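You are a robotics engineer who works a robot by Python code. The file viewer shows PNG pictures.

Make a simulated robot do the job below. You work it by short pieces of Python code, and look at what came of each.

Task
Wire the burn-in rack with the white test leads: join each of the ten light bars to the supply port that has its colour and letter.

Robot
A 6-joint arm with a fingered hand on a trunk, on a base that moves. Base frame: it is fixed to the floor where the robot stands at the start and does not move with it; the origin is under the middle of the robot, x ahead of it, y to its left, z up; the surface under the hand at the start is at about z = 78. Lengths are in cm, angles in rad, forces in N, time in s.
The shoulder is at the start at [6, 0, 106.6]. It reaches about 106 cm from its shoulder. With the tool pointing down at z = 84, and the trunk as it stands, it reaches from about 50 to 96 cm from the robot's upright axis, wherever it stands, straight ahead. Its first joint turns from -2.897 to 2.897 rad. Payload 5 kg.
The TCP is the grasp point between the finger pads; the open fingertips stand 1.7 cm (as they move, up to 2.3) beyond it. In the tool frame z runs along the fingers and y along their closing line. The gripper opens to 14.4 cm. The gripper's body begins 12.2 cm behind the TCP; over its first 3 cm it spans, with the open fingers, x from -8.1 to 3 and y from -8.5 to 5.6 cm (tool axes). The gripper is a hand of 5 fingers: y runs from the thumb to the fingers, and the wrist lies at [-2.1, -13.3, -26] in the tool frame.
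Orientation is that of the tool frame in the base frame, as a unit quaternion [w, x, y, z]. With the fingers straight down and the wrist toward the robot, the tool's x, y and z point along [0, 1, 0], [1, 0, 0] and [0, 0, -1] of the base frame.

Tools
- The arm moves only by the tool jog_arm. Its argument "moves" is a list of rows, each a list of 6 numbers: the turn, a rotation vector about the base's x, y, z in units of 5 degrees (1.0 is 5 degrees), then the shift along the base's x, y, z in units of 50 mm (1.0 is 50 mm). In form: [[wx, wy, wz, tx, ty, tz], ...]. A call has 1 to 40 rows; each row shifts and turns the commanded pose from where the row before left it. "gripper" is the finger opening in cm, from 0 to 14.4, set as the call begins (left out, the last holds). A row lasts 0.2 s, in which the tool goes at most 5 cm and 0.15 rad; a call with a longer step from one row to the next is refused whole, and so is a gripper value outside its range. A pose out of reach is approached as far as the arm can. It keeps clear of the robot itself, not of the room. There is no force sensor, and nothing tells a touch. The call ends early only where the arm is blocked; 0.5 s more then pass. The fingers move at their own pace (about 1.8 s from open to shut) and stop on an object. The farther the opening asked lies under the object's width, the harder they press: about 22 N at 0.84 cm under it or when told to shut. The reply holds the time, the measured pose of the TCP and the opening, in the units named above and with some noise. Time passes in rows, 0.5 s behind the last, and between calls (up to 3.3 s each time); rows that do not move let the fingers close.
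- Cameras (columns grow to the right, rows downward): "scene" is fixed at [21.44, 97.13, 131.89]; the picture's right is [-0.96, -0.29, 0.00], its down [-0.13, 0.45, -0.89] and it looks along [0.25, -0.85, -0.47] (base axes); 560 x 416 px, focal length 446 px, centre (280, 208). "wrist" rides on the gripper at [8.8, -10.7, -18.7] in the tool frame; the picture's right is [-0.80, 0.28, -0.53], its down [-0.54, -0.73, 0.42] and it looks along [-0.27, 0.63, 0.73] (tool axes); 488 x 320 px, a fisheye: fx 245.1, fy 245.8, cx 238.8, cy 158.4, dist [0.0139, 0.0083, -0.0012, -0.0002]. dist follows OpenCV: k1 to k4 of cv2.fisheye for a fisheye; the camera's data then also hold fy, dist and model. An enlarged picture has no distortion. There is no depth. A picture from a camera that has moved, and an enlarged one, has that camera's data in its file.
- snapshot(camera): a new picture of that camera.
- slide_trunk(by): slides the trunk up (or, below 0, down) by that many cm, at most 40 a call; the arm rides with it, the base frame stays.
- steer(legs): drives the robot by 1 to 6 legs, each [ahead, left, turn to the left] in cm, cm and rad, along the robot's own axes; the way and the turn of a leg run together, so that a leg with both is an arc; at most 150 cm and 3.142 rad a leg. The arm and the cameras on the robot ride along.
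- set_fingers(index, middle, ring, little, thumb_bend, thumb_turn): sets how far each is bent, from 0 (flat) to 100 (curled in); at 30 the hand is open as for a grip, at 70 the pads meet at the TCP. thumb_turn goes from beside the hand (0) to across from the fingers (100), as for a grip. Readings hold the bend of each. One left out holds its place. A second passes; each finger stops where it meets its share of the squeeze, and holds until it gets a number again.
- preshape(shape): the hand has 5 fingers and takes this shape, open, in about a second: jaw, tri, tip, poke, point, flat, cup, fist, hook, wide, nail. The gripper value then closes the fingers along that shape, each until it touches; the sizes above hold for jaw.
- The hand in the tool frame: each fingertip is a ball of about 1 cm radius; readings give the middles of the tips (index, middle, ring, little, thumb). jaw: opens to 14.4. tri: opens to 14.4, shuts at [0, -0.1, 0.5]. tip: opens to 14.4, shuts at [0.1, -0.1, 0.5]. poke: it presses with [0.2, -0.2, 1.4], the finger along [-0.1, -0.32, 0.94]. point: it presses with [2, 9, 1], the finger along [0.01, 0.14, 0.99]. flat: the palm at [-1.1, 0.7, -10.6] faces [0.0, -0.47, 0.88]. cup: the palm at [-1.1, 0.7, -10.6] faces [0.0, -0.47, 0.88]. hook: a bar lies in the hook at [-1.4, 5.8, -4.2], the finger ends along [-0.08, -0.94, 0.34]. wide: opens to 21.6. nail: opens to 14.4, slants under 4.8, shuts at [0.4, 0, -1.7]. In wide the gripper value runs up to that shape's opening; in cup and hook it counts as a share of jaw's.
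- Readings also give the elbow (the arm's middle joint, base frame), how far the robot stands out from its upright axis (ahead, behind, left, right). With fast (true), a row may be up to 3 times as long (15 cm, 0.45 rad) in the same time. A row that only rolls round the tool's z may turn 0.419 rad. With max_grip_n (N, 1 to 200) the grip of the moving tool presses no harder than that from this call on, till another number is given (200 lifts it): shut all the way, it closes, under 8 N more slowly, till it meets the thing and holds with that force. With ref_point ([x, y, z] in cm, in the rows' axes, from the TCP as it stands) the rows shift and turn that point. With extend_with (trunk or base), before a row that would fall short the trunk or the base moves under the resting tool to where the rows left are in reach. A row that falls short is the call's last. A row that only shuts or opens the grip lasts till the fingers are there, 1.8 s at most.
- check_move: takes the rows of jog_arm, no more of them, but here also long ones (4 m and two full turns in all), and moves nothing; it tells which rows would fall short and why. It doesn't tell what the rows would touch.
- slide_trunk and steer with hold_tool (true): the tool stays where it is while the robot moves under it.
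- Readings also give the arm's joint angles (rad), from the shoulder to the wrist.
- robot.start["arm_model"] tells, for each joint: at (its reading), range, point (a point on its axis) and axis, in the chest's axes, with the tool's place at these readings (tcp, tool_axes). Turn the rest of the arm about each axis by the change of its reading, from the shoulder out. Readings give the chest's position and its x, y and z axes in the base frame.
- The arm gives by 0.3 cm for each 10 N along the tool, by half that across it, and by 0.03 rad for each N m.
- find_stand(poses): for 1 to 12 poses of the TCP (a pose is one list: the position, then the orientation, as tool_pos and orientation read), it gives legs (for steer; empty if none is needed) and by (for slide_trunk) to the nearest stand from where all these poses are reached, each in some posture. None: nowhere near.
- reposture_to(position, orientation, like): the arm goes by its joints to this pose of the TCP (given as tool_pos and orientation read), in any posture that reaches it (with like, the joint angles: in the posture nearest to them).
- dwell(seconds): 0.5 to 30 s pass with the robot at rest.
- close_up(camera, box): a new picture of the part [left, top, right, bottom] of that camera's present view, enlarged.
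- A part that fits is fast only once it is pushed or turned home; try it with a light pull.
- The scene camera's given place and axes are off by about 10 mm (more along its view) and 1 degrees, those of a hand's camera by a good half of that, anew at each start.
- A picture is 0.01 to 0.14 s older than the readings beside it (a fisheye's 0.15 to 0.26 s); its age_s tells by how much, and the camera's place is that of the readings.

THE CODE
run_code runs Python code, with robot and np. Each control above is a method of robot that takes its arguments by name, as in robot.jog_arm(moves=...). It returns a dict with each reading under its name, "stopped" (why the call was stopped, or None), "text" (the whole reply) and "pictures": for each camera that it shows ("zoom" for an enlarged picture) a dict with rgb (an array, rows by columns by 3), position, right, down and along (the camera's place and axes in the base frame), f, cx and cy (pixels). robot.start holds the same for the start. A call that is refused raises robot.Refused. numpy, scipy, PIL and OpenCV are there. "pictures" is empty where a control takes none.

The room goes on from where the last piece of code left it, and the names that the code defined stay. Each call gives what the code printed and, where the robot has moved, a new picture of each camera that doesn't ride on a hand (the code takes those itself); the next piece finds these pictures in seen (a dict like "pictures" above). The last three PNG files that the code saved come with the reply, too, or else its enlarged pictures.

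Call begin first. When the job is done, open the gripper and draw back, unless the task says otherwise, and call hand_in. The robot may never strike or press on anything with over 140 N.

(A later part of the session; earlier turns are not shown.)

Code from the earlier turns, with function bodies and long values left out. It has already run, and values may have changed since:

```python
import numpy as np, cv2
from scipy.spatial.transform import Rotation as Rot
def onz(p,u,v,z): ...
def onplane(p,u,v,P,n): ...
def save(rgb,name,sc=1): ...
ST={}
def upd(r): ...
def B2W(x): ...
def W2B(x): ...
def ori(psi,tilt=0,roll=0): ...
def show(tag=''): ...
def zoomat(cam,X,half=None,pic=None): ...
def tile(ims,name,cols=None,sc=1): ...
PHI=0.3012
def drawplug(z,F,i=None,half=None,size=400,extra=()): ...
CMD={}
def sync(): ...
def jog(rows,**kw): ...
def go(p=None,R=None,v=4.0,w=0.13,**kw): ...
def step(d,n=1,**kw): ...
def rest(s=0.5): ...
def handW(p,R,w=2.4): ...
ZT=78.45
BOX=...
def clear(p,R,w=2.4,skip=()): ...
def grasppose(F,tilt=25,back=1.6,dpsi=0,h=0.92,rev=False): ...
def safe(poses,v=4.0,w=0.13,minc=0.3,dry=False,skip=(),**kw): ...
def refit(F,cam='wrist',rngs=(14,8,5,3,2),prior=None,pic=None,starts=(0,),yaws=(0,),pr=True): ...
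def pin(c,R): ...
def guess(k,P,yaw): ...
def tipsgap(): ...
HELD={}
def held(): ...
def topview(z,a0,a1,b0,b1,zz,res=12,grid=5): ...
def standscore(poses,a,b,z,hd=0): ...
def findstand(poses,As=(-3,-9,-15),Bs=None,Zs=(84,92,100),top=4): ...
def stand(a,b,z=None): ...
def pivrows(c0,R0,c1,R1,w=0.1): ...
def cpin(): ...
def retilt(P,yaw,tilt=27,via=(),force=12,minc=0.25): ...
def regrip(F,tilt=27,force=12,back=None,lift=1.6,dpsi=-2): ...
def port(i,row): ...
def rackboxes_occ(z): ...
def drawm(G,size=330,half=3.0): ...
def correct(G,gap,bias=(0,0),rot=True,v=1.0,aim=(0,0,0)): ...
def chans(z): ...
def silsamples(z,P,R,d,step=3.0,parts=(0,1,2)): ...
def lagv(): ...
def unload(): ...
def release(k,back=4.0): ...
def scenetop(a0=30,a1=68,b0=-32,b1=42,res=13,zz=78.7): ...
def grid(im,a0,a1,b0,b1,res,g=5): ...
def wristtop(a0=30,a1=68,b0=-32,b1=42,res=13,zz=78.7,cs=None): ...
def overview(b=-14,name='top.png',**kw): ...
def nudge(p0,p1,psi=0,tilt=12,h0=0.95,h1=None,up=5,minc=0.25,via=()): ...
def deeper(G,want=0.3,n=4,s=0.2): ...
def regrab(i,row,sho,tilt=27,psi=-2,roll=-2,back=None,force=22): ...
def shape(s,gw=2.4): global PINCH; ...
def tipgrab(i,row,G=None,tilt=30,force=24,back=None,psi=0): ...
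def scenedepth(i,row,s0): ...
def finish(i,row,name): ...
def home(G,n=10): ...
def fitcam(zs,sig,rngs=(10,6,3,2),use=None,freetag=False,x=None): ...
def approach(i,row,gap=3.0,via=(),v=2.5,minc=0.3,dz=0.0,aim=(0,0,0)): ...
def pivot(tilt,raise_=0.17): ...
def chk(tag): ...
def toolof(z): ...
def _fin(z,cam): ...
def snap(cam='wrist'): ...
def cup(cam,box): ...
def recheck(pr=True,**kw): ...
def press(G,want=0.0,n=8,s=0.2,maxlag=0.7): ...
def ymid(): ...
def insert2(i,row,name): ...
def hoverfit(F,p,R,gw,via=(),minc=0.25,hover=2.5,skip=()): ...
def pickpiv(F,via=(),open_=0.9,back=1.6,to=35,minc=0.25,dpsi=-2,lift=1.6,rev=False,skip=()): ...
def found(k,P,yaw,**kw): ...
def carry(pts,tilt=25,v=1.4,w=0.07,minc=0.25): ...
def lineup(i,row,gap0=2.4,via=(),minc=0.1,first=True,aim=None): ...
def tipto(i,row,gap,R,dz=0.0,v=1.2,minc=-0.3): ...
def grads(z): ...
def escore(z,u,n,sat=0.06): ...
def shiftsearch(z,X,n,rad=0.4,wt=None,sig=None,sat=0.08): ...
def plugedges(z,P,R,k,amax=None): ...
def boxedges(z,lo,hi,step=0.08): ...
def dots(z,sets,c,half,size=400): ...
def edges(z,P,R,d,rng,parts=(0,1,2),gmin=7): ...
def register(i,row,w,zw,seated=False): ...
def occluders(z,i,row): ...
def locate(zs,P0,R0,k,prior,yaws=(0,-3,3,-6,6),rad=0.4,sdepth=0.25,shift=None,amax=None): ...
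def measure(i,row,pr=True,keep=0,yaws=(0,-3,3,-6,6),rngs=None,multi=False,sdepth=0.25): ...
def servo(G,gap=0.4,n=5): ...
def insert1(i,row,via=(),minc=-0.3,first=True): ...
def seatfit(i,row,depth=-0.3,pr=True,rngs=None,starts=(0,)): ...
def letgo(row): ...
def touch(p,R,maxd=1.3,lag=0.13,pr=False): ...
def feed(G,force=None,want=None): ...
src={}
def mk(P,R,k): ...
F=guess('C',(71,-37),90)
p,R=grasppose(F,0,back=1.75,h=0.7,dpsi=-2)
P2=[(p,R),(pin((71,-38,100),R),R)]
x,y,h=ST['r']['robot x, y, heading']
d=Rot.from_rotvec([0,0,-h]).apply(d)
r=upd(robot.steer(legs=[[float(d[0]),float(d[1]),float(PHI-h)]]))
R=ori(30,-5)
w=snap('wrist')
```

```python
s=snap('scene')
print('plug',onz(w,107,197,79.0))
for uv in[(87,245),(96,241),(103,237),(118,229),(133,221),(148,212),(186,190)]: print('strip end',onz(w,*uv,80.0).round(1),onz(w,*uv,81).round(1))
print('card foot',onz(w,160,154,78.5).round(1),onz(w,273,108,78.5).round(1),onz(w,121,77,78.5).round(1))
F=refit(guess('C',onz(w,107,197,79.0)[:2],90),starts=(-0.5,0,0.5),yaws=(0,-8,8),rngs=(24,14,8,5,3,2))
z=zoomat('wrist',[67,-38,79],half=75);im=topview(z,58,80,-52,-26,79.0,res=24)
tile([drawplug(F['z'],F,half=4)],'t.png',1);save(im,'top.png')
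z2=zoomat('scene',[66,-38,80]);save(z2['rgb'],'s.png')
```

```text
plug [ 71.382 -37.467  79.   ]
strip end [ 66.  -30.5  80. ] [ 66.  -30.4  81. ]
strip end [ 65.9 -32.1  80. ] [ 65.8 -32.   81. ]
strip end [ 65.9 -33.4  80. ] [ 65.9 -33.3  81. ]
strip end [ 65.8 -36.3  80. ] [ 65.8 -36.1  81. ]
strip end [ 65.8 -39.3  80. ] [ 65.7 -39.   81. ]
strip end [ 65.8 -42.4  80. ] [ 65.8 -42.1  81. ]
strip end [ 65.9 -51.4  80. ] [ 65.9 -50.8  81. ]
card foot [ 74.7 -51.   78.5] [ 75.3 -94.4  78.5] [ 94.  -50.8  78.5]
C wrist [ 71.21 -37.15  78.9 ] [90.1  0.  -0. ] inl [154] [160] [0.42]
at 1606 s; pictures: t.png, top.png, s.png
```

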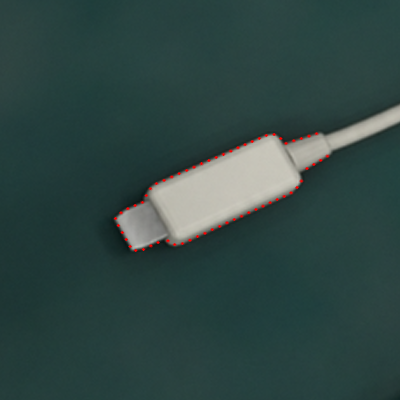

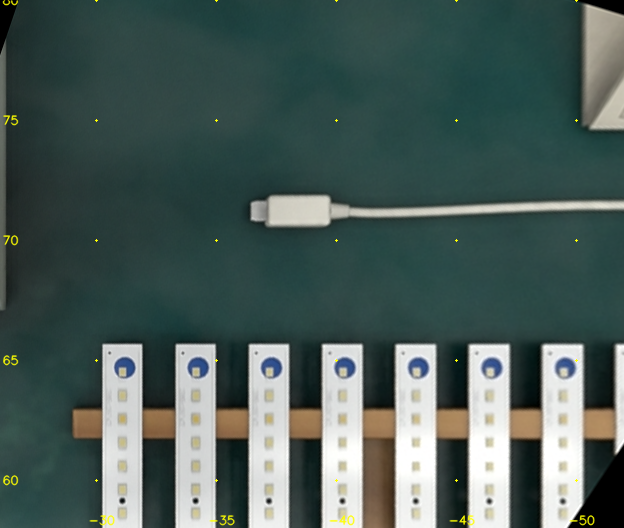

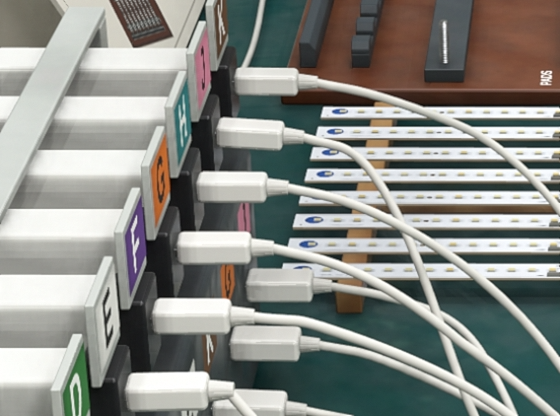

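```python
for uv,b in[((288,251),-33.4),((291,238),-35.1),((294,227),-36.4)]:
    print(onplane(z2,*uv,np.array([0,b,0.]),np.array([0,1.,0])))
BOX['led']=([34,-75,70],[65.9,-29,80.0])
for a in(71.2,72,73,73.7,74.5):
    Fq=guess('C',(a,-37.15),90);p,R=grasppose(Fq,0,back=1.75,h=0.7,dpsi=-2);print(a,clear(p,R,2.15),clear(p,R,0.8))
hb=handW(*grasppose(guess('C',(71.2,-37.15),90),0,back=1.75,h=0.7,dpsi=-2),2.15)
try:
    for c,r in hb:
        if c[2]-r<82: print(np.round(c,1),r)
except Exception as e: print(e,hb)
for tl in(0,8):
    R=ori(0,tl);print([clear(pin((a,-38.4,ZT+0.95),R),R,0) for a in(69.0,72)])
```

```text
[ 65.179 -33.4    79.738]
[ 65.21  -35.1    79.682]
[ 65.194 -36.4    79.706]
71.2 (-0.75, 'led') (-0.59, 'led')
72 (-0.51, 'led') (0.06, 'led')
73 (0.36, 'led') (1.01, 'led')
73.7 (1.03, 'led') (1.69, 'led')
74.5 (1.82, 'led') (2.1, 'table')
too many values to unpack (expected 2) (array([[ 73.314, -38.974,  79.3  ],
       [ 74.081, -38.967,  79.65 ],
       [ 74.848, -38.961,  80.   ],
       [ 75.616, -38.954,  80.35 ],
       [ 75.616, -38.954,  80.35 ],
       [ 76.061, -38.932,  81.025],
       [ 76.507, -38.91 ,  81.7  ],
       [ 76.952, -38.888,  82.375],
       [ 77.397, -38.866,  83.05 ],
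       [ 77.397, -38.866,  83.05 ],
       [ 77.14 , -38.824,  83.867],
       [ 76.883, -38.782,  84.683],
       [ 76.625, -38.739,  85.5  ],
       [ 76.368, -38.697,  86.317],
       [ 76.11 , -38.655,  87.133],
       [ 75.853, -38.612,  87.95 ],
       [ 75.766, -41.111,  88.45 ],
       [ 75.723, -41.095,  87.621],
       [ 75.681, -41.079,  86.793],
       [ 75.639, -41.063,  85.964],
       [ 75.596, -41.048,  85.136],
       [ 75.554, -41.032,  84.307],
       [ 75.512, -41.016,  83.479],
       [ 75.469, -41.   ,  82.65 ],
       [ 75.469, -41.   ,  82.65 ],
       [ 74.692, -40.913,  82.53 ],
       [ 73.914, -40.826,  82.41 ],
       [ 73.137, -40.739,  82.29 ],
       [ 72.36 , -40.652,  82.17 ],
       [ 71.582, -40.564,  82.05 ],
       [ 71.582, -40.564,  82.05 ],
       [ 71.283, -40.521,  82.75 ],
       [ 70.985, -40.477,  83.45 ],
       [ 70.686, -40.433,  84.15 ],
       [ 75.479, -43.602,  88.75 ],
       [ 75.408, -43.571,  87.964],
       [ 75.338, -43.54 ,  87.179],
       [ 75.267, -43.509,  86.393],
       [ 75.197, -43.478,  85.607],
       [ 75.127, -43.447,  84.821],
       [ 75.056, -43.416,  84.036],
       [ 74.986, -43.385,  83.25 ],
       [ 74.986, -43.385,  83.25 ],
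       [ 74.228, -43.298,  83.21 ],
       [ 73.471, -43.212,  83.17 ],
       [ 72.713, -43.125,  83.13 ],
       [ 71.956, -43.039,  83.09 ],
       [ 71.199, -42.952,  83.05 ],
       [ 71.199, -42.952,  83.05 ],
       [ 70.834, -42.873,  83.783],
       [ 70.47 , -42.794,  84.517],
       [ 70.106, -42.714,  85.25 ],
       [ 74.995, -45.987,  89.05 ],
       [ 74.831, -45.914,  88.267],
       [ 74.667, -45.842,  87.483],
       [ 74.502, -45.769,  86.7  ],
       [ 74.338, -45.697,  85.917],
       [ 74.174, -45.625,  85.133],
       [ 74.01 , -45.552,  84.35 ],
       [ 74.01 , -45.552,  84.35 ],
       [ 73.215, -45.374,  84.3  ],
       [ 72.421, -45.196,  84.25 ],
       [ 71.627, -45.019,  84.2  ],
       [ 70.832, -44.841,  84.15 ],
       [ 70.832, -44.841,  84.15 ],
       [ 70.504, -44.696,  84.817],
       [ 70.175, -44.551,  85.483],
       [ 69.847, -44.406,  86.15 ],
       [ 69.164, -38.879,  79.4  ],
       [ 68.465, -38.855,  79.63 ],
       [ 67.765, -38.83 ,  79.86 ],
       [ 67.066, -38.806,  80.09 ],
       [ 66.366, -38.781,  80.32 ],
       [ 65.667, -38.757,  80.55 ],
       [ 65.667, -38.757,  80.55 ],
       [ 65.59 , -38.774,  81.43 ],
       [ 65.514, -38.792,  82.31 ],
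       [ 65.438, -38.809,  83.19 ],
       [ 65.362, -38.826,  84.07 ],
       [ 65.286, -38.844,  84.95 ],
       [ 65.286, -38.844,  84.95 ],
       [ 65.534, -38.919,  85.717],
       [ 65.783, -38.994,  86.483],
       [ 66.031, -39.07 ,  87.25 ],
       [ 66.031, -39.07 ,  87.25 ],
       [ 66.371, -39.082,  87.99 ],
       [ 66.711, -39.093,  88.73 ],
       [ 67.05 , -39.105,  89.47 ],
       [ 67.39 , -39.117,  90.21 ],
       [ 67.73 , -39.129,  90.95 ],
       [ 75.046, -38.784,  89.25 ],
       [ 74.383, -38.799,  89.713],
       [ 73.72 , -38.813,  90.175],
       [ 73.056, -38.827,  90.638],
       [ 72.393, -38.842,  91.1  ],
       [ 71.729, -38.856,  91.562],
       [ 71.066, -38.87 ,  92.025],
       [ 70.403, -38.885,  92.487],
       [ 69.739, -38.899,  92.95 ],
       [ 69.739, -38.899,  92.95 ],
       [ 69.092, -39.005,  93.521],
       [ 68.445, -39.111,  94.093],
       [ 67.798, -39.217,  94.664],
       [ 67.151, -39.323,  95.236],
       [ 66.504, -39.429,  95.807],
       [ 65.857, -39.535,  96.379],
       [ 65.21 , -39.641,  96.95 ],
       [ 74.928, -42.182,  89.25 ],
       [ 74.267, -42.115,  89.713],
       [ 73.607, -42.048,  90.175],
       [ 72.946, -41.982,  90.638],
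       [ 72.285, -41.915,  91.1  ],
       [ 71.625, -41.848,  91.562],
       [ 70.964, -41.781,  92.025],
       [ 70.304, -41.714,  92.487],
       [ 69.643, -41.647,  92.95 ],
       [ 69.643, -41.647,  92.95 ],
       [ 69.003, -41.571,  93.521],
       [ 68.362, -41.494,  94.093],
       [ 67.721, -41.417,  94.664],
       [ 67.081, -41.341,  95.236],
       [ 66.44 , -41.264,  95.807],
       [ 65.8  , -41.187,  96.379],
       [ 65.159, -41.111,  96.95 ],
       [ 74.809, -45.58 ,  89.25 ],
       [ 74.151, -45.432,  89.713],
       [ 73.494, -45.284,  90.175],
       [ 72.836, -45.136,  90.638],
       [ 72.178, -44.988,  91.1  ],
       [ 71.52 , -44.84 ,  91.562],
       [ 70.863, -44.692,  92.025],
       [ 70.205, -44.544,  92.487],
       [ 69.547, -44.396,  92.95 ],
       [ 69.547, -44.396,  92.95 ],
       [ 68.913, -44.136,  93.521],
       [ 68.279, -43.877,  94.093],
       [ 67.645, -43.617,  94.664],
       [ 67.01 , -43.358,  95.236],
       [ 66.376, -43.098,  95.807],
       [ 65.742, -42.839,  96.379],
       [ 65.108, -42.58 ,  96.95 ],
       [ 64.658, -41.123,  97.95 ],
       [ 64.075, -41.103,  98.45 ],
       [ 63.492, -41.082,  98.95 ],
       [ 62.909, -41.062,  99.45 ],
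       [ 62.327, -41.042,  99.95 ],
       [ 61.744, -41.021, 100.45 ],
       [ 61.161, -41.001, 100.95 ],
       [ 61.161, -41.001, 100.95 ],
       [ 60.501, -40.978, 101.51 ],
       [ 59.841, -40.955, 102.07 ],
       [ 59.182, -40.932, 102.63 ],
       [ 58.522, -40.909, 103.19 ],
       [ 57.863, -40.886, 103.75 ],
       [ 64.732, -39.024,  97.95 ],
       [ 64.366, -38.278,  97.933],
       [ 64.   , -37.531,  97.917],
       [ 63.634, -36.785,  97.9  ],
       [ 63.268, -36.038,  97.883],
       [ 62.903, -35.292,  97.867],
       [ 62.537, -34.545,  97.85 ],
       [ 62.171, -33.798,  97.833],
       [ 61.805, -33.052,  97.817],
       [ 61.439, -32.305,  97.8  ],
       [ 61.073, -31.559,  97.783],
       [ 60.708, -30.812,  97.767],
       [ 60.342, -30.066,  97.75 ],
       [ 60.156, -29.659,  97.55 ],
       [ 60.056, -29.655,  97.75 ],
       [ 65.903, -39.866,  93.95 ],
       [ 65.875, -40.665,  93.95 ],
       [ 65.847, -41.465,  93.95 ],
       [ 65.819, -42.264,  93.95 ],
       [ 65.791, -43.064,  93.95 ]]), array([0.92 , 0.98 , 1.04 , 1.1  , 1.1  , 1.125, 1.15 , 1.175, 1.2  , 1.2  , 1.217, 1.233, 1.25 , 1.267, 1.283, 1.3  , 1.3  , 1.293, 1.286, 1.279, 1.271,
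       1.264, 1.257, 1.25 , 1.25 , 1.23 , 1.21 , 1.19 , 1.17 , 1.15 , 1.15 , 1.1  , 1.05 , 1.   , 1.3  , 1.293, 1.286, 1.279, 1.271, 1.264, 1.257, 1.25 ,
       1.25 , 1.23 , 1.21 , 1.19 , 1.17 , 1.15 , 1.15 , 1.1  , 1.05 , 1.   , 1.3  , 1.283, 1.267, 1.25 , 1.233, 1.217, 1.2  , 1.2  , 1.175, 1.15 , 1.125,
       1.1  , 1.1  , 1.067, 1.033, 1.   , 1.   , 1.06 , 1.12 , 1.18 , 1.24 , 1.3  , 1.3  , 1.33 , 1.36 , 1.39 , 1.42 , 1.45 , 1.45 , 1.7  , 1.95 , 2.2  ,
       2.2  , 2.14 , 2.08 , 2.02 , 1.96 , 1.9  , 1.7  , 1.775, 1.85 , 1.925, 2.   , 2.075, 2.15 , 2.225, 2.3  , 2.3  , 2.343, 2.386, 2.429, 2.471, 2.514,
       2.557, 2.6  , 1.7  , 1.775, 1.85 , 1.925, 2.   , 2.075, 2.15 , 2.225, 2.3  , 2.3  , 2.343, 2.386, 2.429, 2.471, 2.514, 2.557, 2.6  , 1.7  , 1.775,
       1.85 , 1.925, 2.   , 2.075, 2.15 , 2.225, 2.3  , 2.3  , 2.343, 2.386, 2.429, 2.471, 2.514, 2.557, 2.6  , 3.4  , 3.45 , 3.5  , 3.55 , 3.6  , 3.65 ,
       3.7  , 3.7  , 4.04 , 4.38 , 4.72 , 5.06 , 5.4  , 1.1  , 1.1  , 1.1  , 1.1  , 1.1  , 1.1  , 1.1  , 1.1  , 1.1  , 1.1  , 1.1  , 1.1  , 1.1  , 1.7  ,
       1.7  , 2.2  , 2.2  , 2.2  , 2.2  , 2.2  ]))
[(1.57, 'led'), (2.03, 'rack')]
[(1.15, 'led'), (1.69, 'tags')]
at 1606 s; pictures: none, as the robot has not moved
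```

```python
R=ori(0,4)
print(safe([(pin((66,-40,98),R),R),(pin((68.9,-38.6,85),R),R),(pin((68.9,-38.6,79.4),R),R),(pin((72.1,-38.6,79.4),R),R)],dry=True))
nudge((68.9,-38.6),(72.1,-38.6),psi=0,tilt=4,h0=0.95,up=5,via=[(pin((66,-40,98),R),R)]);rest()
F=refit(guess('C',(73.6,-37.2),90),starts=(-0.5,0,0.5),yaws=(0,-10,10,-20,20),rngs=(24,14,8,5,3,2));save(drawplug(F['z'],F,half=5),'t.png');save(snap('wrist')['rgb'],'w.png',2)
```

```text
((1.31, 'led'), 1.07, np.float64(1.36))
nudge lag [0.01 0.1  0.  ] [-0.07 -0.01 -0.06]
C wrist [ 73.95 -37.33  78.9 ] [85. -0. -0.] inl [142] [156] [0.54]
at 1613 s; pictures: scene, t.png, w.png
```

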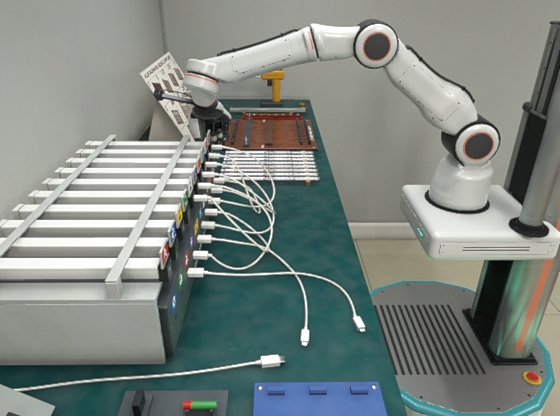

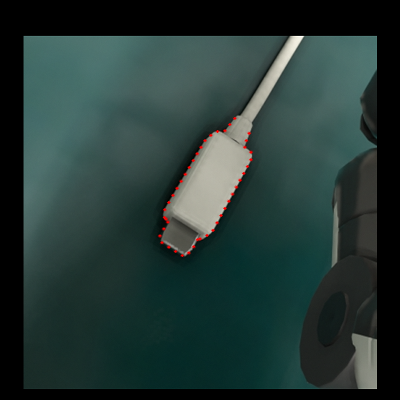

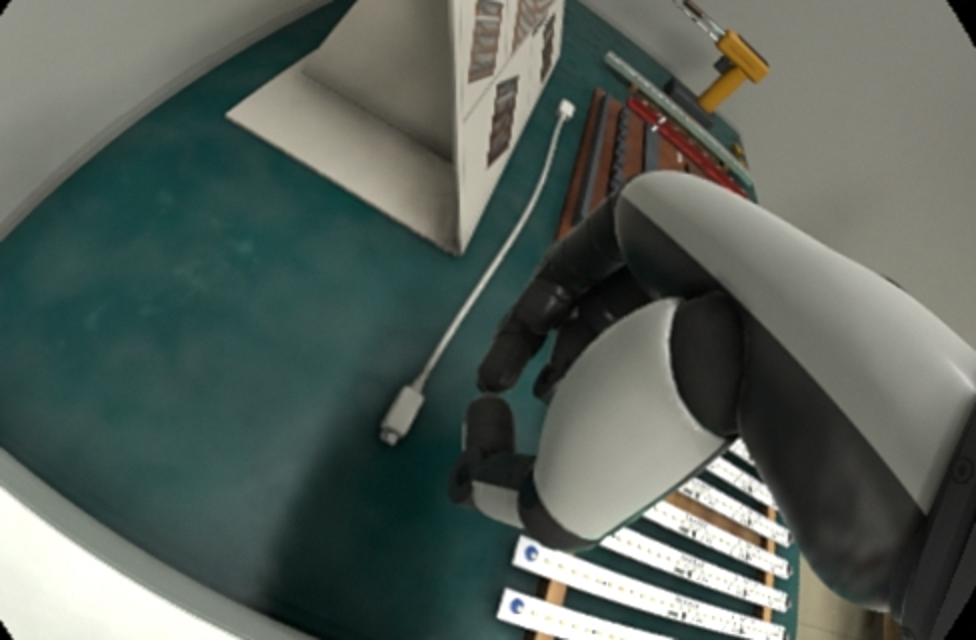

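```python
p,R=grasppose(F,0,back=1.75,h=0.7,dpsi=-2)
via=[(pin((71,-38.6,92),ori(5,2)),ori(5,2)),(pin((72,-38.6,94),ori(45,0)),ori(45,0)),(p+[0,0,10],R)]
print(clear(p,R,2.15),safe(via+[(p,R)],dry=True))
G=pickpiv(F,to=0,back=1.75,via=via);save(drawplug(G['z'],G),'t.png');show()
```

```text
(1.16, 'led') ((1.37, 'card'), 0.98, np.float64(0.52))
C wrist [ 73.85 -37.23  78.9 ] [85.  0.  0.] inl [111] [176] [0.42]
touch (h,lag) [(0.64, 0.06), (0.66, 0.19), (0.66, 0.3)]
in hand [ 1.53 -0.04 -0.31] [-0.1 -2.1 -1. ] inl [101] w 0.82
in hand [ 1.52 -0.04 -0.37] [ 0.9 -2.2 -0.9] inl [94] w 0.79
 t 1629.0 p [ 73.65 -39.22  78.9 ] ang [83.1  0.  -0. ] w 0.79 J [ 0.26  0.64  1.4   0.04  0.54 -0.41] stop None
at 1629 s; pictures: scene, t.png
```

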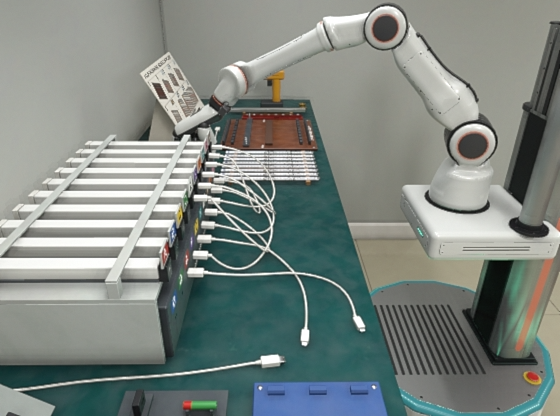

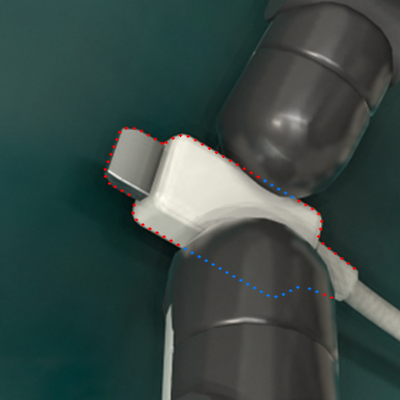

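```python
pts=[((72.5,-38.5,90),86),((71.5,-38,105),88)]
print(safe([(pin(c,ori(ps,0)),ori(ps,0)) for c,ps in pts],dry=True))
G=carry(pts,tilt=0,v=1.2,w=0.05)
if ST['r']['grip_width']>0.6:
    upd(robot.slide_trunk(by=20));sync();rest(3);show();print(cpin(),W2B(ST['cp']))
    G=recheck(rngs=(16,10,6,4,2))
save(snap('wrist')['rgb'],'w.png',2)
```

```text
((1.93, 'card'), 1.0, np.float64(0.61))
in hand [ 1.62 -0.02 -0.34] [ 2.3  2.6 -0.8] inl [91] w 0.81
 t 1640.5 p [ 71.52 -38.31 123.28] ang [88.  -0.  -0.2] w 0.67 J [ 0.27  0.48  1.04 -0.15  1.16 -0.6 ] stop None
[ 71.501 -37.964 124.95 ] [ -6.41  -23.936 113.76 ]
in hand [ 1.6   0.05 -0.34] [-0.6  1.4 -0.6] inl [76] w 0.67
at 1641 s; pictures: scene, w.png
```

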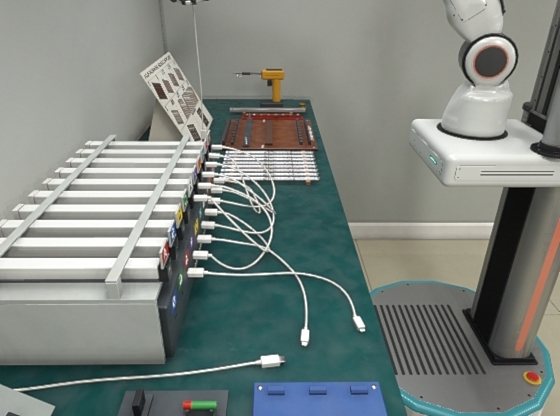

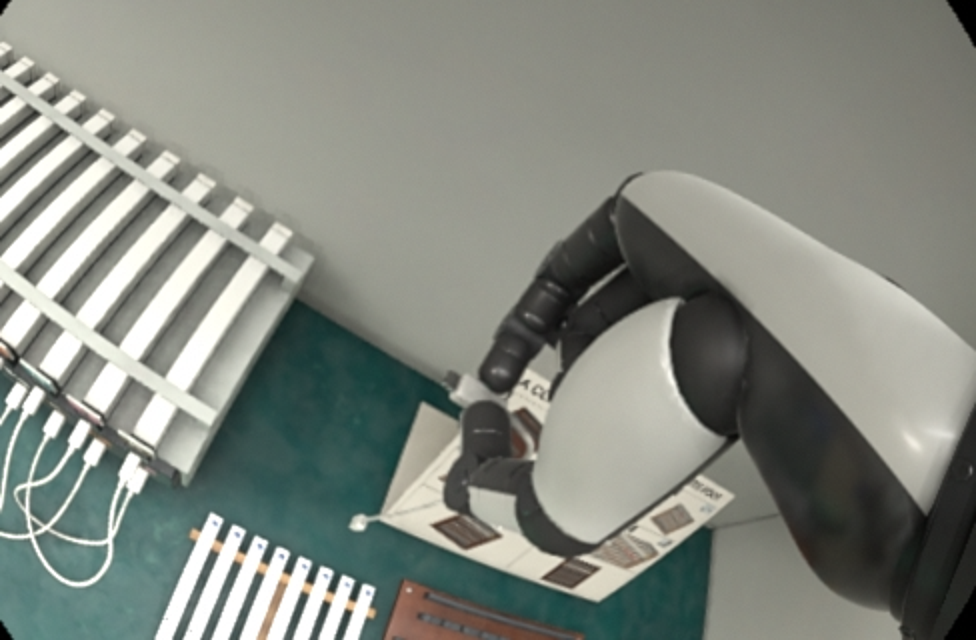

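```python
ws=[]
for j in range(4): rest(0.6);ws.append(ST['r']['grip_width'])
print(ws)
R=CMD['R']
for pts in([(45,-32,126)],[(45,-32,126),(42,-10,126)],[(45,-32,126),(42,10,126)],[(45,-32,126),(42,28,126)]):
    print(pts[-1],safe([(pin(c,R),R) for c in pts],dry=True))
for b in(0,12,24):
  for a in(-6,-12): print(a,b,[np.round(standscore([(pin(c,R),R)],a,b,113.8),2) for c in[(42,10,126),(42,28,126),(56.8,39.5,126),(56.8,27.5,108)]])
```

```text
[0.67, 0.66, 0.61, 0.61]
(45, -32, 126) ((16.94, 'card'), 0.62, np.float64(1.01))
(42, -10, 126) ((16.94, 'card'), 0.54, np.float64(1.01))
(42, 10, 126) ((16.94, 'card'), 0.56, np.float64(1.01))
(42, 28, 126) ((16.94, 'card'), 0.57, np.float64(1.01))
-6 0 [array([0.55, 0.53, 1.09]), array([0.57, 0.74, 1.25]), array([0.58, 1.14, 1.34]), array([0.58, 0.76, 0.72])]
-12 0 [array([0.57, 0.66, 1.04]), array([0.58, 0.87, 1.19]), array([0.58, 0.89, 1.4 ]), array([0.58, 0.95, 0.74])]
-6 12 [array([0.55, 0.51, 1.06]), array([0.56, 0.58, 1.13]), array([0.58, 1.1 , 1.17]), array([0.56, 0.6 , 0.57])]
-12 12 [array([0.56, 0.64, 1.01]), array([0.57, 0.71, 1.08]), array([0.58, 1.22, 1.2 ]), array([0.58, 0.79, 0.6 ])]
-6 24 [array([0.56, 0.6 , 1.12]), array([0.55, 0.51, 1.06]), array([0.58, 0.94, 1.05]), array([0.48, 0.53, 0.48])]
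-12 24 [array([0.57, 0.73, 1.07]), array([0.56, 0.64, 1.01]), array([0.58, 1.13, 1.07]), array([0.54, 0.73, 0.52])]
at 1644 s; pictures: scene
```

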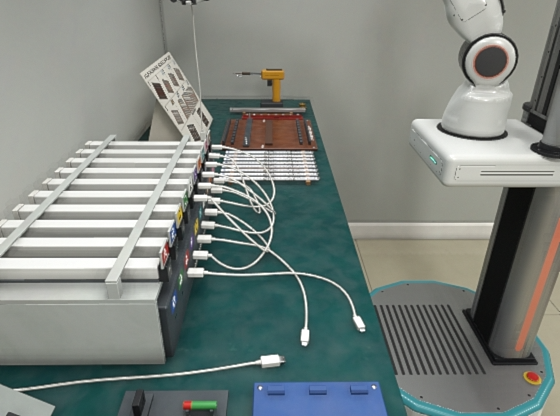

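```python
R=CMD['R'];c=np.array([74.0,-29.5,125]);drop=8.2
wp=[c+[0,0,-drop+1.5],c+[0,0,-drop+.2],c+[-0.2,-2,-drop-.4],c+[-0.8,-7,-drop-3],c+[-1.5,-11.5,-drop-9]]
print(ST['r']['grip_width'])
safe([(pin(wp[0],R),R)],v=1.2);print(ST['r']['grip_width'])
safe([(pin(x,R),R) for x in wp[1:]],v=1.0);rest();show()
G=recheck(rngs=(16,10,6,4,2));w=snap('wrist');save(w['rgb'],'w.png',2)
```

```text
0.61
0.61
 t 1651.1 p [ 72.43 -41.45 106.27] ang [88.  -0.  -0.2] w 0.65 J [ 0.31  0.56  1.33  0.09  0.74 -0.65] stop None
in hand [ 1.6   0.03 -0.52] [ 1.8  7.4 -1.1] inl [48] w 0.65
at 1651 s; pictures: scene, w.png
```

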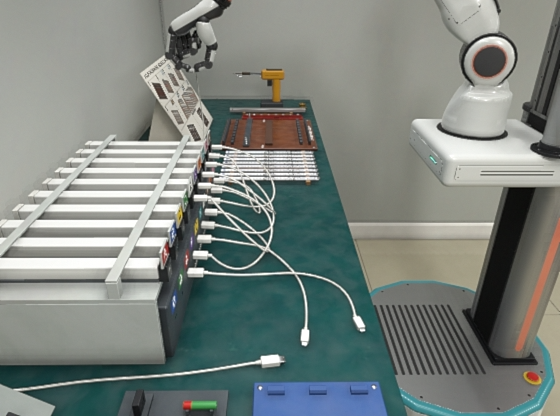

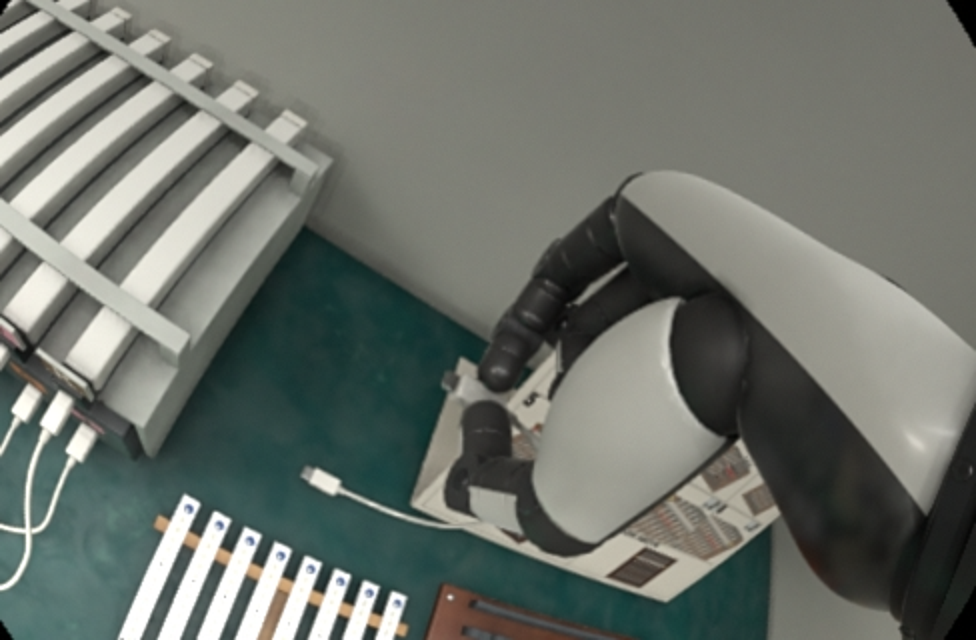

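```python
upd(robot.slide_trunk(by=-20,hold_tool=True));sync();print(ST['r']['grip_width'])
for ps in(88,70,55):
  for (a,b) in[(84,-37),(86,-39)]:
    R=ori(ps,0);print(ps,a,b,safe([(pin((77,-38,99),R),R),(pin((a,b,90),R),R),(pin((a,b,79.3),R),R)],dry=True))
FA=refit(guess('A',onz(w,157,238,79)[:2],85),starts=(-0.5,0,0.5),yaws=(0,-8,8),rngs=(24,14,8,5,3,2))
```

```text
0.65
88 84 -37 ((0.81, 'card'), 0.54, np.float64(0.81))
88 86 -39 ((0.81, 'card'), -1, 0)
70 84 -37 ((0.76, 'card'), 0.63, np.float64(0.79))
70 86 -39 ((0.76, 'card'), -1, 0)
55 84 -37 ((0.64, 'card'), 0.55, np.float64(0.92))
55 86 -39 ((0.64, 'card'), -1, 0)
A wrist [ 72.93 -40.    78.95] [88.5  0.   0. ] inl [155] [169] [0.59]
at 1655 s; pictures: scene, 4286_zoom.png
```

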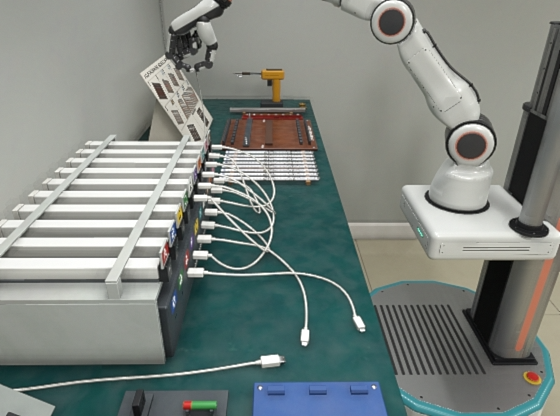

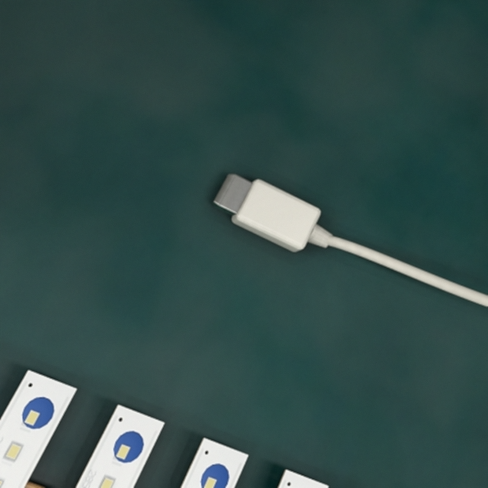

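```python
R=CMD['R'];c=np.array([75.2,-24.5,116.8])
up=[np.array([73,-37,112]),np.array([73.3,-33.5,117]),np.array([74.2,-30,118.6]),c+[0,0,1.6]]
dn=[c+[0,0,.2],c+[-0.1,-1.5,-.6],c+[-0.5,-6,-3.6],c+[-1.2,-10.5,-9.5]]
print(safe([(pin(x,R),R) for x in up+dn],dry=True))
safe([(pin(x,R),R) for x in up],v=1.0);rest(1.0);print(ST['r']['grip_width'])
safe([(pin(x,R),R) for x in dn],v=0.8);rest();show()
w=snap('wrist');save(w['rgb'],'w.png',2)
```

```text
((2.23, 'card'), -1, 0)
Traceback (most recent call last):
  File "code183", line 5, in <module>
    safe([(pin(x,R),R) for x in up],v=1.0);rest(1.0);print(ST['r']['grip_width'])
    ~~~~^^^^^^^^^^^^^^^^^^^^^^^^^^^^^^^^^^
RuntimeError: unsafe path: clearance (2.23, 'card') joint margin -1.00 q [ 0.19   0.9    0.     0.035 -0.517  1.909 -0.73 ]
at 1655 s; pictures: none, as the robot has not moved
```

```python
upd(robot.slide_trunk(by=17,hold_tool=True));sync();R=CMD['R'];print(ST['r']['grip_width'])
print(safe([(pin(x,R),R) for x in up+dn],dry=True))
safe([(pin(x,R),R) for x in up],v=1.0);rest(1.0);print(ST['r']['grip_width'])
safe([(pin(x,R),R) for x in dn],v=0.8);rest();show()
w=snap('wrist');save(w['rgb'],'w.png',2)
```

```text
0.65
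((2.32, 'card'), 1.02, np.float64(0.77))
0.65
 t 1669.3 p [ 74.08 -35.38 105.44] ang [88.  -0.  -0.2] w 0.68 J [ 0.22  0.55  1.29 -0.03  0.78 -0.48] stop None
at 1669 s; pictures: scene, w.png
```

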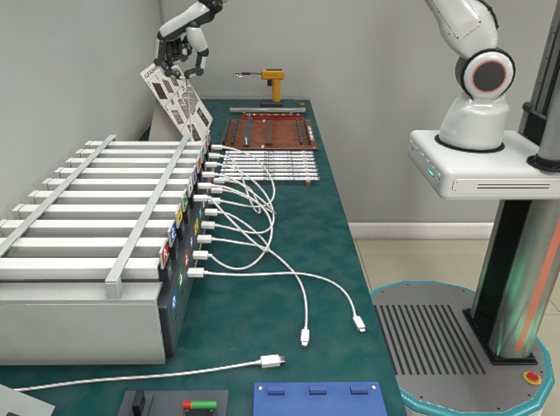

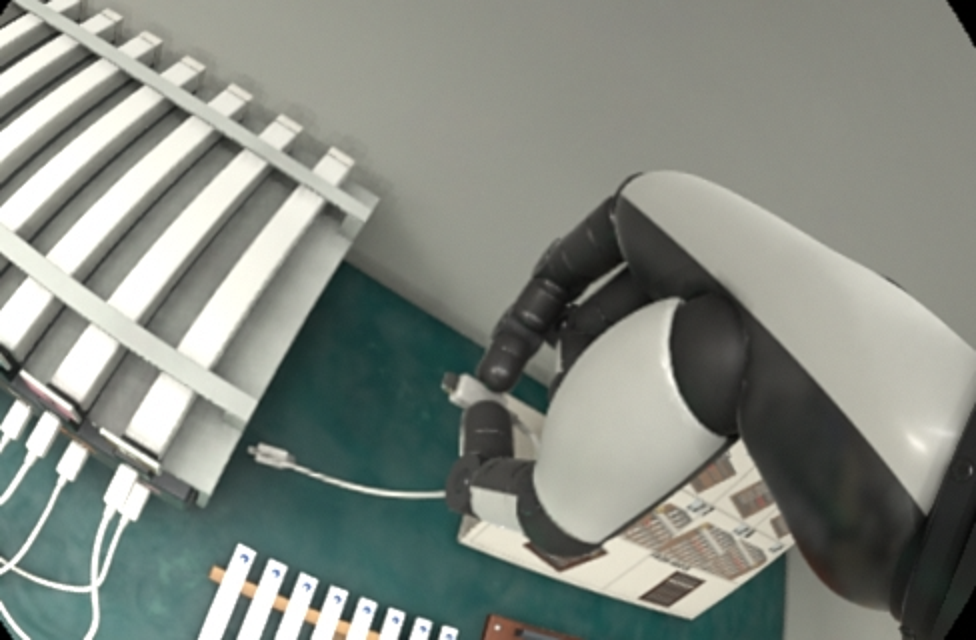

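```python
P=onz(w,136,229,79);print(P,onz(w,125,225,79));z=zoomat('wrist',P,half=30);save(z['rgb'],'t.png',1)
FA=refit(guess('A',P[:2]+[0,1],92),starts=(-0.5,0,0.5),yaws=(0,-8,8),rngs=(24,14,8,5,3,2));save(drawplug(FA['z'],FA,half=4),'t2.png')
```

```text
[ 74.126 -29.725  79.   ] [ 73.78 -27.58  79.  ]
A wrist [ 73.95 -28.25  78.95] [101.7   0.    0. ] inl [102] [171] [0.7]
at 1669 s; pictures: t.png, t2.png
```

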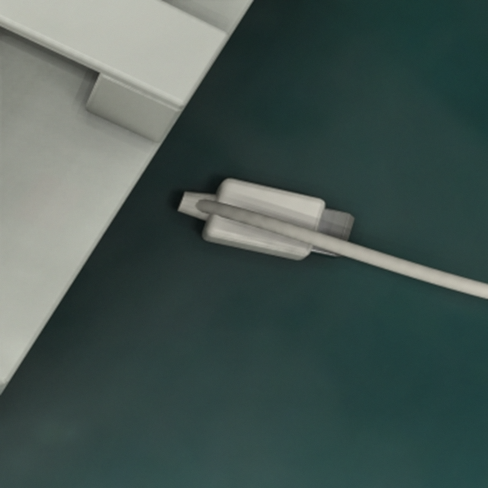

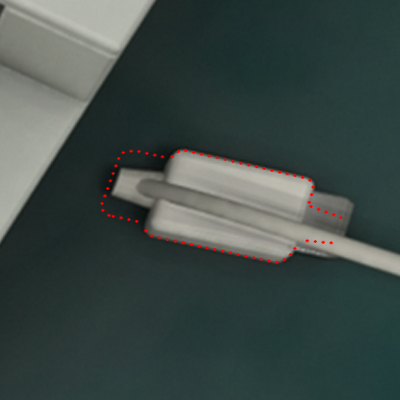

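```python
R=CMD['R'];c=np.array([75.0,-25.5,116.8])
up=[np.array([74.5,-30,112]),np.array([74.8,-25.5,117]),c+[0,0,4.5]]
safe([(pin(x,R),R) for x in up],v=1.0);rest(2.0);print(ST['r']['grip_width'])
w=snap('wrist');z=zoomat('wrist',c+[0,-6.8,-32],half=40,pic=w);save(z['rgb'],'t.png')
if ST['r']['grip_width']>0.3:
    dn=[c+[0,0,.6],c+[-0.1,-2,-.2],c+[-0.3,-4.5,-1.4],c+[-0.5,-7,-3.4],c+[-1.2,-11,-9.5]]
    safe([(pin(x,R),R) for x in dn],v=0.8);rest();show()
w=snap('wrist');z=zoomat('wrist',[74.5,-34,79],half=45,pic=w);save(z['rgb'],'w.png')
```

```text
0.62
 t 1682.0 p [ 73.91 -36.92 105.54] ang [88.  -0.  -0.2] w 0.62 J [ 0.24  0.56  1.28 -0.01  0.78 -0.52] stop None
at 1682 s; pictures: scene, t.png, w.png
```

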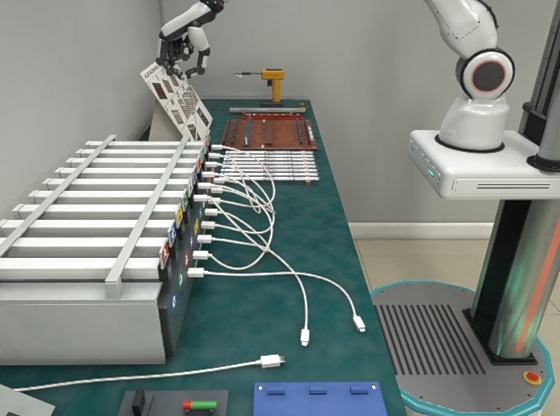

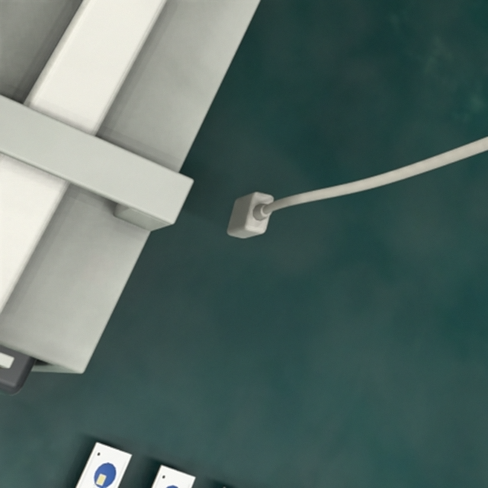

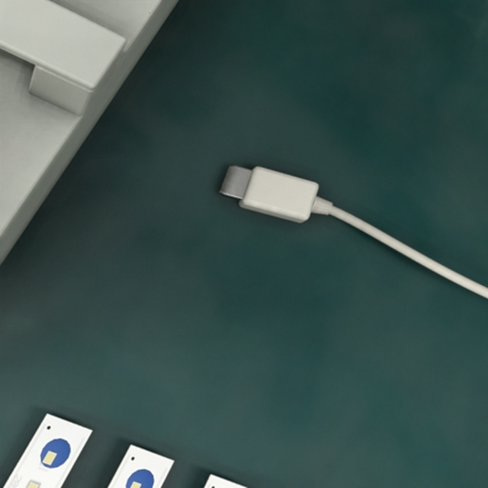

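```python
G=recheck(rngs=(16,10,6,4,2));a=drawplug(G['z'],G);G=recheck(rngs=(8,6,4,2),starts=(0,-0.3,0.3));tile([a,drawplug(G['z'],G)],'t.png',2)
FA=refit(guess('A',(75,-32.5),102),starts=(-0.5,0,0.5),yaws=(0,-8,8),rngs=(24,14,8,5,3,2))
for tl in(0,12,26):
    p,R=grasppose(FA,tl,back=1.6,h=0.7,dpsi=-2);print(tl,clear(p,R,2.5))
print(tipsgap(),ST['r'].keys())
```

```text
in hand [ 1.64  0.02 -0.4 ] [ 1.2  3.4 -1.4] inl [90] w 0.62
in hand [ 1.64  0.02 -0.4 ] [ 1.3  3.6 -1.5] inl [90] w 0.62
A wrist [ 75.17 -32.44  78.95] [99.4  0.   0. ] inl [157] [171] [0.58]
0 (2.1, 'table')
12 (2.04, 'table')
26 (1.23, 'table')
2.68 dict_keys(['stopped', 'text', 't', 'tool_pos', 'orientation', 'grip_width', 'shape', 'bend', 'fingertips', 'joint angles', 'elbow', 'trunk travel left (down, up)', 'robot x, y, heading', 'stands out', 'chest position', 'chest axes', 'pictures'])
at 1682 s; pictures: t.png
```

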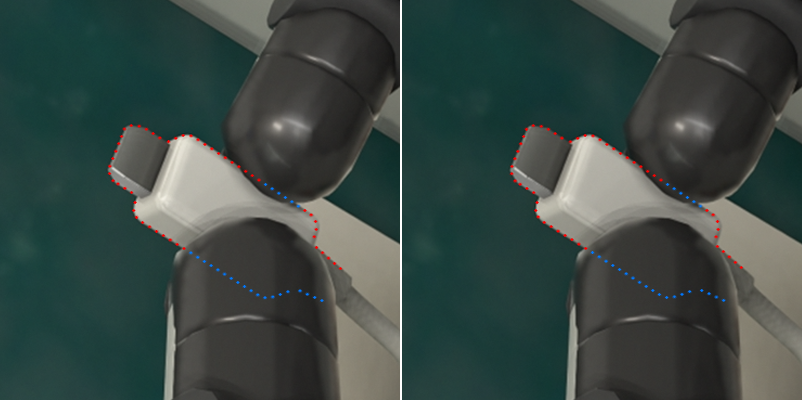

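```python
R=CMD['R'];print(W2B(ST['cp']))
up=[np.array([74.5,-31,114]),np.array([73,-30,126.5])]
tr=[np.array(x,float) for x in[(69,-30,126.5),(47,-30,126.5),(43,-24,126.5),(43,20,126.5),(46,30,126.5),(56.6,39,126.5)]]
c=np.array([56.6,39,116.8]);dn=[c+[0,0,.6],c+[0,-2,-.2],c+[0,-4.5,-1.4],c+[0,-7,-3.4],c+[0,-11,-9.5]]
print(safe([(pin(x,R),R) for x in up+tr],dry=True),safe([(pin(x,R),R) for x in up+tr+dn],dry=True))
```

```text
[ -6.371 -23.98  110.64 ]
((6.25, 'card'), -1, 0) ((6.25, 'card'), -1, 0)
at 1682 s; pictures: none, as the robot has not moved
```

```python
for k in range(1,len(up+tr)+1): print((up+tr)[k-1],safe([(pin(x,R),R) for x in (up+tr)[:k]],dry=True))
print(ST['r']['trunk travel left (down, up)'])
for z in(110.6,114):
  for b in(-24,-10,0): print(z,b,[np.round(standscore([(pin(x,R),R)],-6.4,b,z),2)[1] for x in up+tr+dn[::2]])
```

```text
[ 74.5 -31.  114. ] ((6.25, 'card'), 1.14, np.float64(0.83))
[ 73.  -30.  126.5] ((6.25, 'card'), 0.84, np.float64(0.83))
[ 69.  -30.  126.5] ((6.25, 'card'), 0.84, np.float64(0.83))
[ 47.  -30.  126.5] ((6.25, 'card'), 0.74, np.float64(0.83))
[ 43.  -24.  126.5] ((6.25, 'card'), 0.63, np.float64(0.83))
[ 43.   20.  126.5] ((6.25, 'card'), 0.63, np.float64(0.83))
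[ 46.   30.  126.5] ((6.25, 'card'), 0.63, np.float64(0.83))
[ 56.6  39.  126.5] ((6.25, 'card'), -1, 0)
[-51.8, 7.2]
110.6 -24 [np.float64(1.14), np.float64(0.83), np.float64(1.06), np.float64(0.74), np.float64(0.64), np.float64(1.25), np.float64(0.75), np.int64(0), np.int64(0), np.int64(0), np.float64(1.04)]
110.6 -10 [np.float64(0.94), np.float64(0.55), np.float64(0.86), np.float64(0.89), np.float64(0.72), np.float64(0.9), np.float64(1.21), np.float64(0.51), np.float64(0.94), np.float64(1.17), np.float64(1.02)]
110.6 0 [np.float64(0.6), np.int64(0), np.float64(0.47), np.float64(1.07), np.float64(0.86), np.float64(0.75), np.float64(0.97), np.float64(1.03), np.float64(1.24), np.float64(1.08), np.float64(0.81)]
114 -24 [np.float64(1.21), np.float64(0.97), np.float64(1.17), np.float64(0.65), np.float64(0.54), np.float64(1.16), np.float64(0.9), np.int64(0), np.int64(0), np.float64(0.48), np.float64(1.1)]
114 -10 [np.float64(1.02), np.float64(0.74), np.float64(0.99), np.float64(0.8), np.float64(0.63), np.float64(0.81), np.float64(1.11), np.float64(0.72), np.float64(1.03), np.float64(1.24), np.float64(0.98)]
114 0 [np.float64(0.73), np.int64(0), np.float64(0.69), np.float64(0.98), np.float64(0.78), np.float64(0.66), np.float64(0.88), np.float64(1.14), np.float64(1.16), np.float64(1.01), np.float64(0.76)]
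at 1682 s; pictures: none, as the robot has not moved
```

```python
stand(-6.5,-10,113);R=ori(88,0)
print(safe([(pin(x,R),R) for x in up+tr+dn],dry=True),ST['r']['grip_width'])
safe([(pin(x,R),R) for x in up],v=1.0);rest(1.5);print(ST['r']['grip_width'])
def smooth(wps,R,vmax=2.0,acc=0.25):
    P=np.array([cpin()]+list(wps));L=np.r_[0,np.cumsum(np.linalg.norm(np.diff(P,axis=0),axis=1))];s=0;v=0;out=[]
    while s<L[-1]-1e-6:
        v=min(vmax,v+acc,max(acc,np.sqrt(2*acc*(L[-1]-s))));s=min(L[-1],s+v);out.append([np.interp(s,L,P[:,k]) for k in range(3)])
    return [(pin(np.array(x),R),R) for x in out]
if ST['r']['grip_width']>0.56:
    ps=smooth(tr[1:3],R);print(len(ps));safe(ps,v=4);print(ST['r']['grip_width'],cpin())
```

```text
chest [ -6.3 -10.  113. ]
 t 1686.2 p [ 74.08 -36.7  105.47] ang [88.  -0.  -0.2] w 0.63 J [ 0.44  0.72  1.07  0.11  0.89 -0.82] stop None
((6.35, 'card'), 0.57, np.float64(0.88)) 0.63
0.63
23
0.62 [ 43.  -24.  126.5]
at 1698 s; pictures: scene
```

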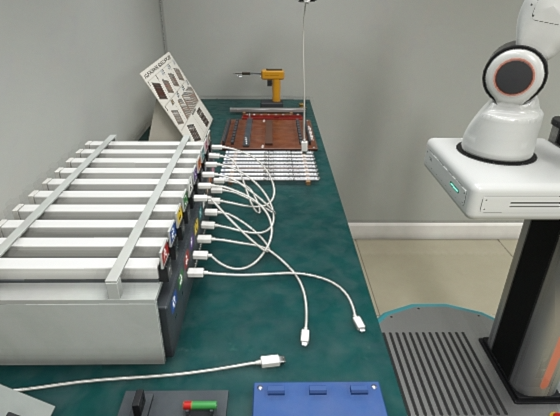

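```python
ps=smooth(tr[3:],R,vmax=2.4);print(len(ps));safe(ps,v=4);rest(1.5);print(ST['r']['grip_width'],cpin())
s=snap('scene');save(s['rgb'],'s.png')
if ST['r']['grip_width']>0.4:
    safe([(pin(x,R),R) for x in dn],v=0.8);rest();show()
save(scenetop(30,66,-10,42,res=14),'top.png')
```

```text
36
0.62 [ 56.6  39.  126.5]
 t 1718.7 p [ 56.65  27.6  105.57] ang [87.9  0.  -0. ] w 0.68 J [-0.68  0.39  1.58 -0.85  0.88  0.86] stop None
at 1719 s; pictures: scene, s.png, top.png
```

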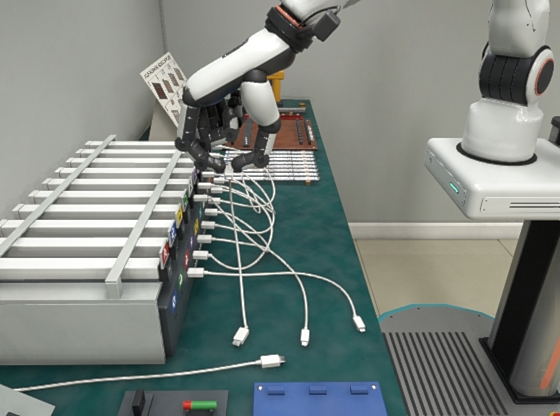

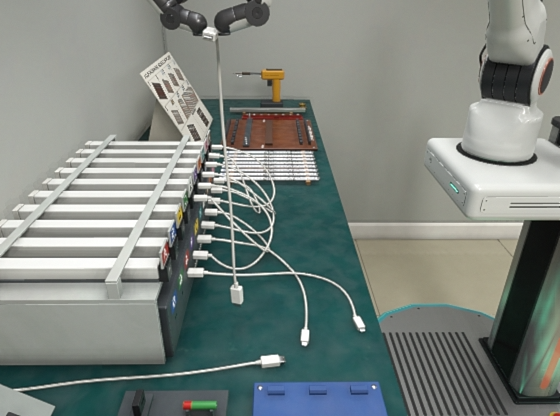

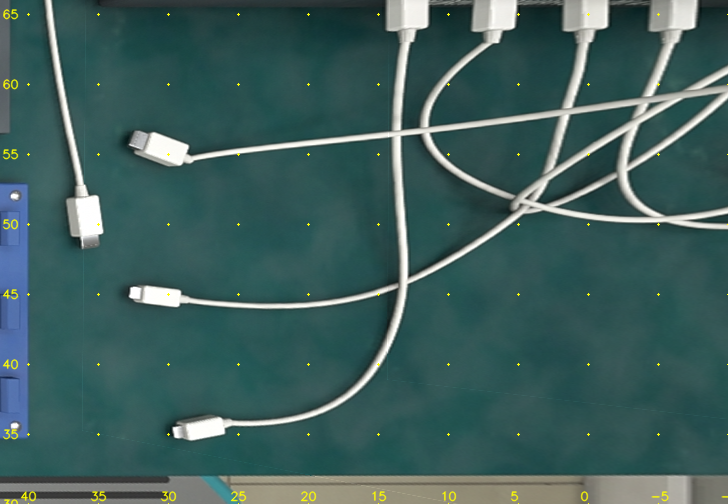

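```python
stand(-13,14,None);upd(robot.slide_trunk(by=-25,hold_tool=True));sync();print(W2B(ST['cp']),ST['r']['grip_width'])
via=[(pin((49,19,101),ori(60,0)),ori(60,0)),(pin((43,9,93),ori(20,0)),ori(20,0)),(pin((40.5,3,85),ori(0,0)),ori(0,0))]
print(safe(via+[(pin((40.5,3,79.3),ori(0,0)),ori(0,0))],dry=True))
```

```text
chest [-13.2  14.2 113. ]
 t 1724.2 p [ 56.56  27.55 105.57] ang [88.1  0.1 -0.1] w 0.51 J [-0.22  0.26  1.76 -0.47  0.59  0.34] stop None
[-13.273  14.207  88.24 ] 0.51
((2.25, 'table'), 0.56, np.float64(1.23))
at 1728 s; pictures: scene
```

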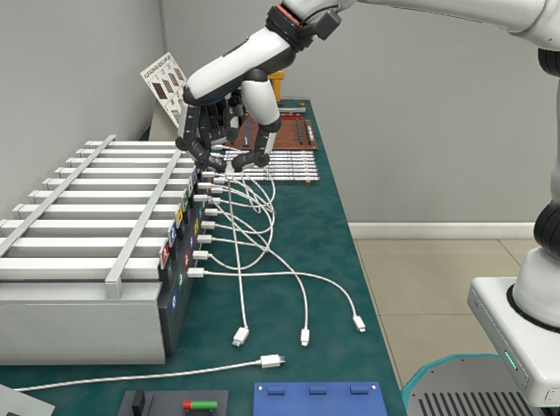

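```python
safe(via,v=1.5,w=0.06);print(ST['r']['grip_width'])
R=ori(0,0);go(pin((40.5,3,ZT+1.05),R),R,v=0.9);rest();print(ST['r']['grip_width'])
jog([[0]*6]*2,gripper=2.15);step([0,0,1.0],2);step([0,0,1.5],2);HELD.clear();rest()
F=refit(guess('C',(42.2,3),0),starts=(-0.5,0,0.5),yaws=(0,-10,10,-20,20),rngs=(24,14,8,5,3,2));save(drawplug(F['z'],F,half=5),'t.png');save(scenetop(30,66,-10,42,res=14),'top.png')
```

```text
0.46
0.61
C wrist [42.08  2.58 78.9 ] [-5.8 -0.   0. ] inl [50] [177] [0.63]
at 1741 s; pictures: scene, t.png, top.png
```

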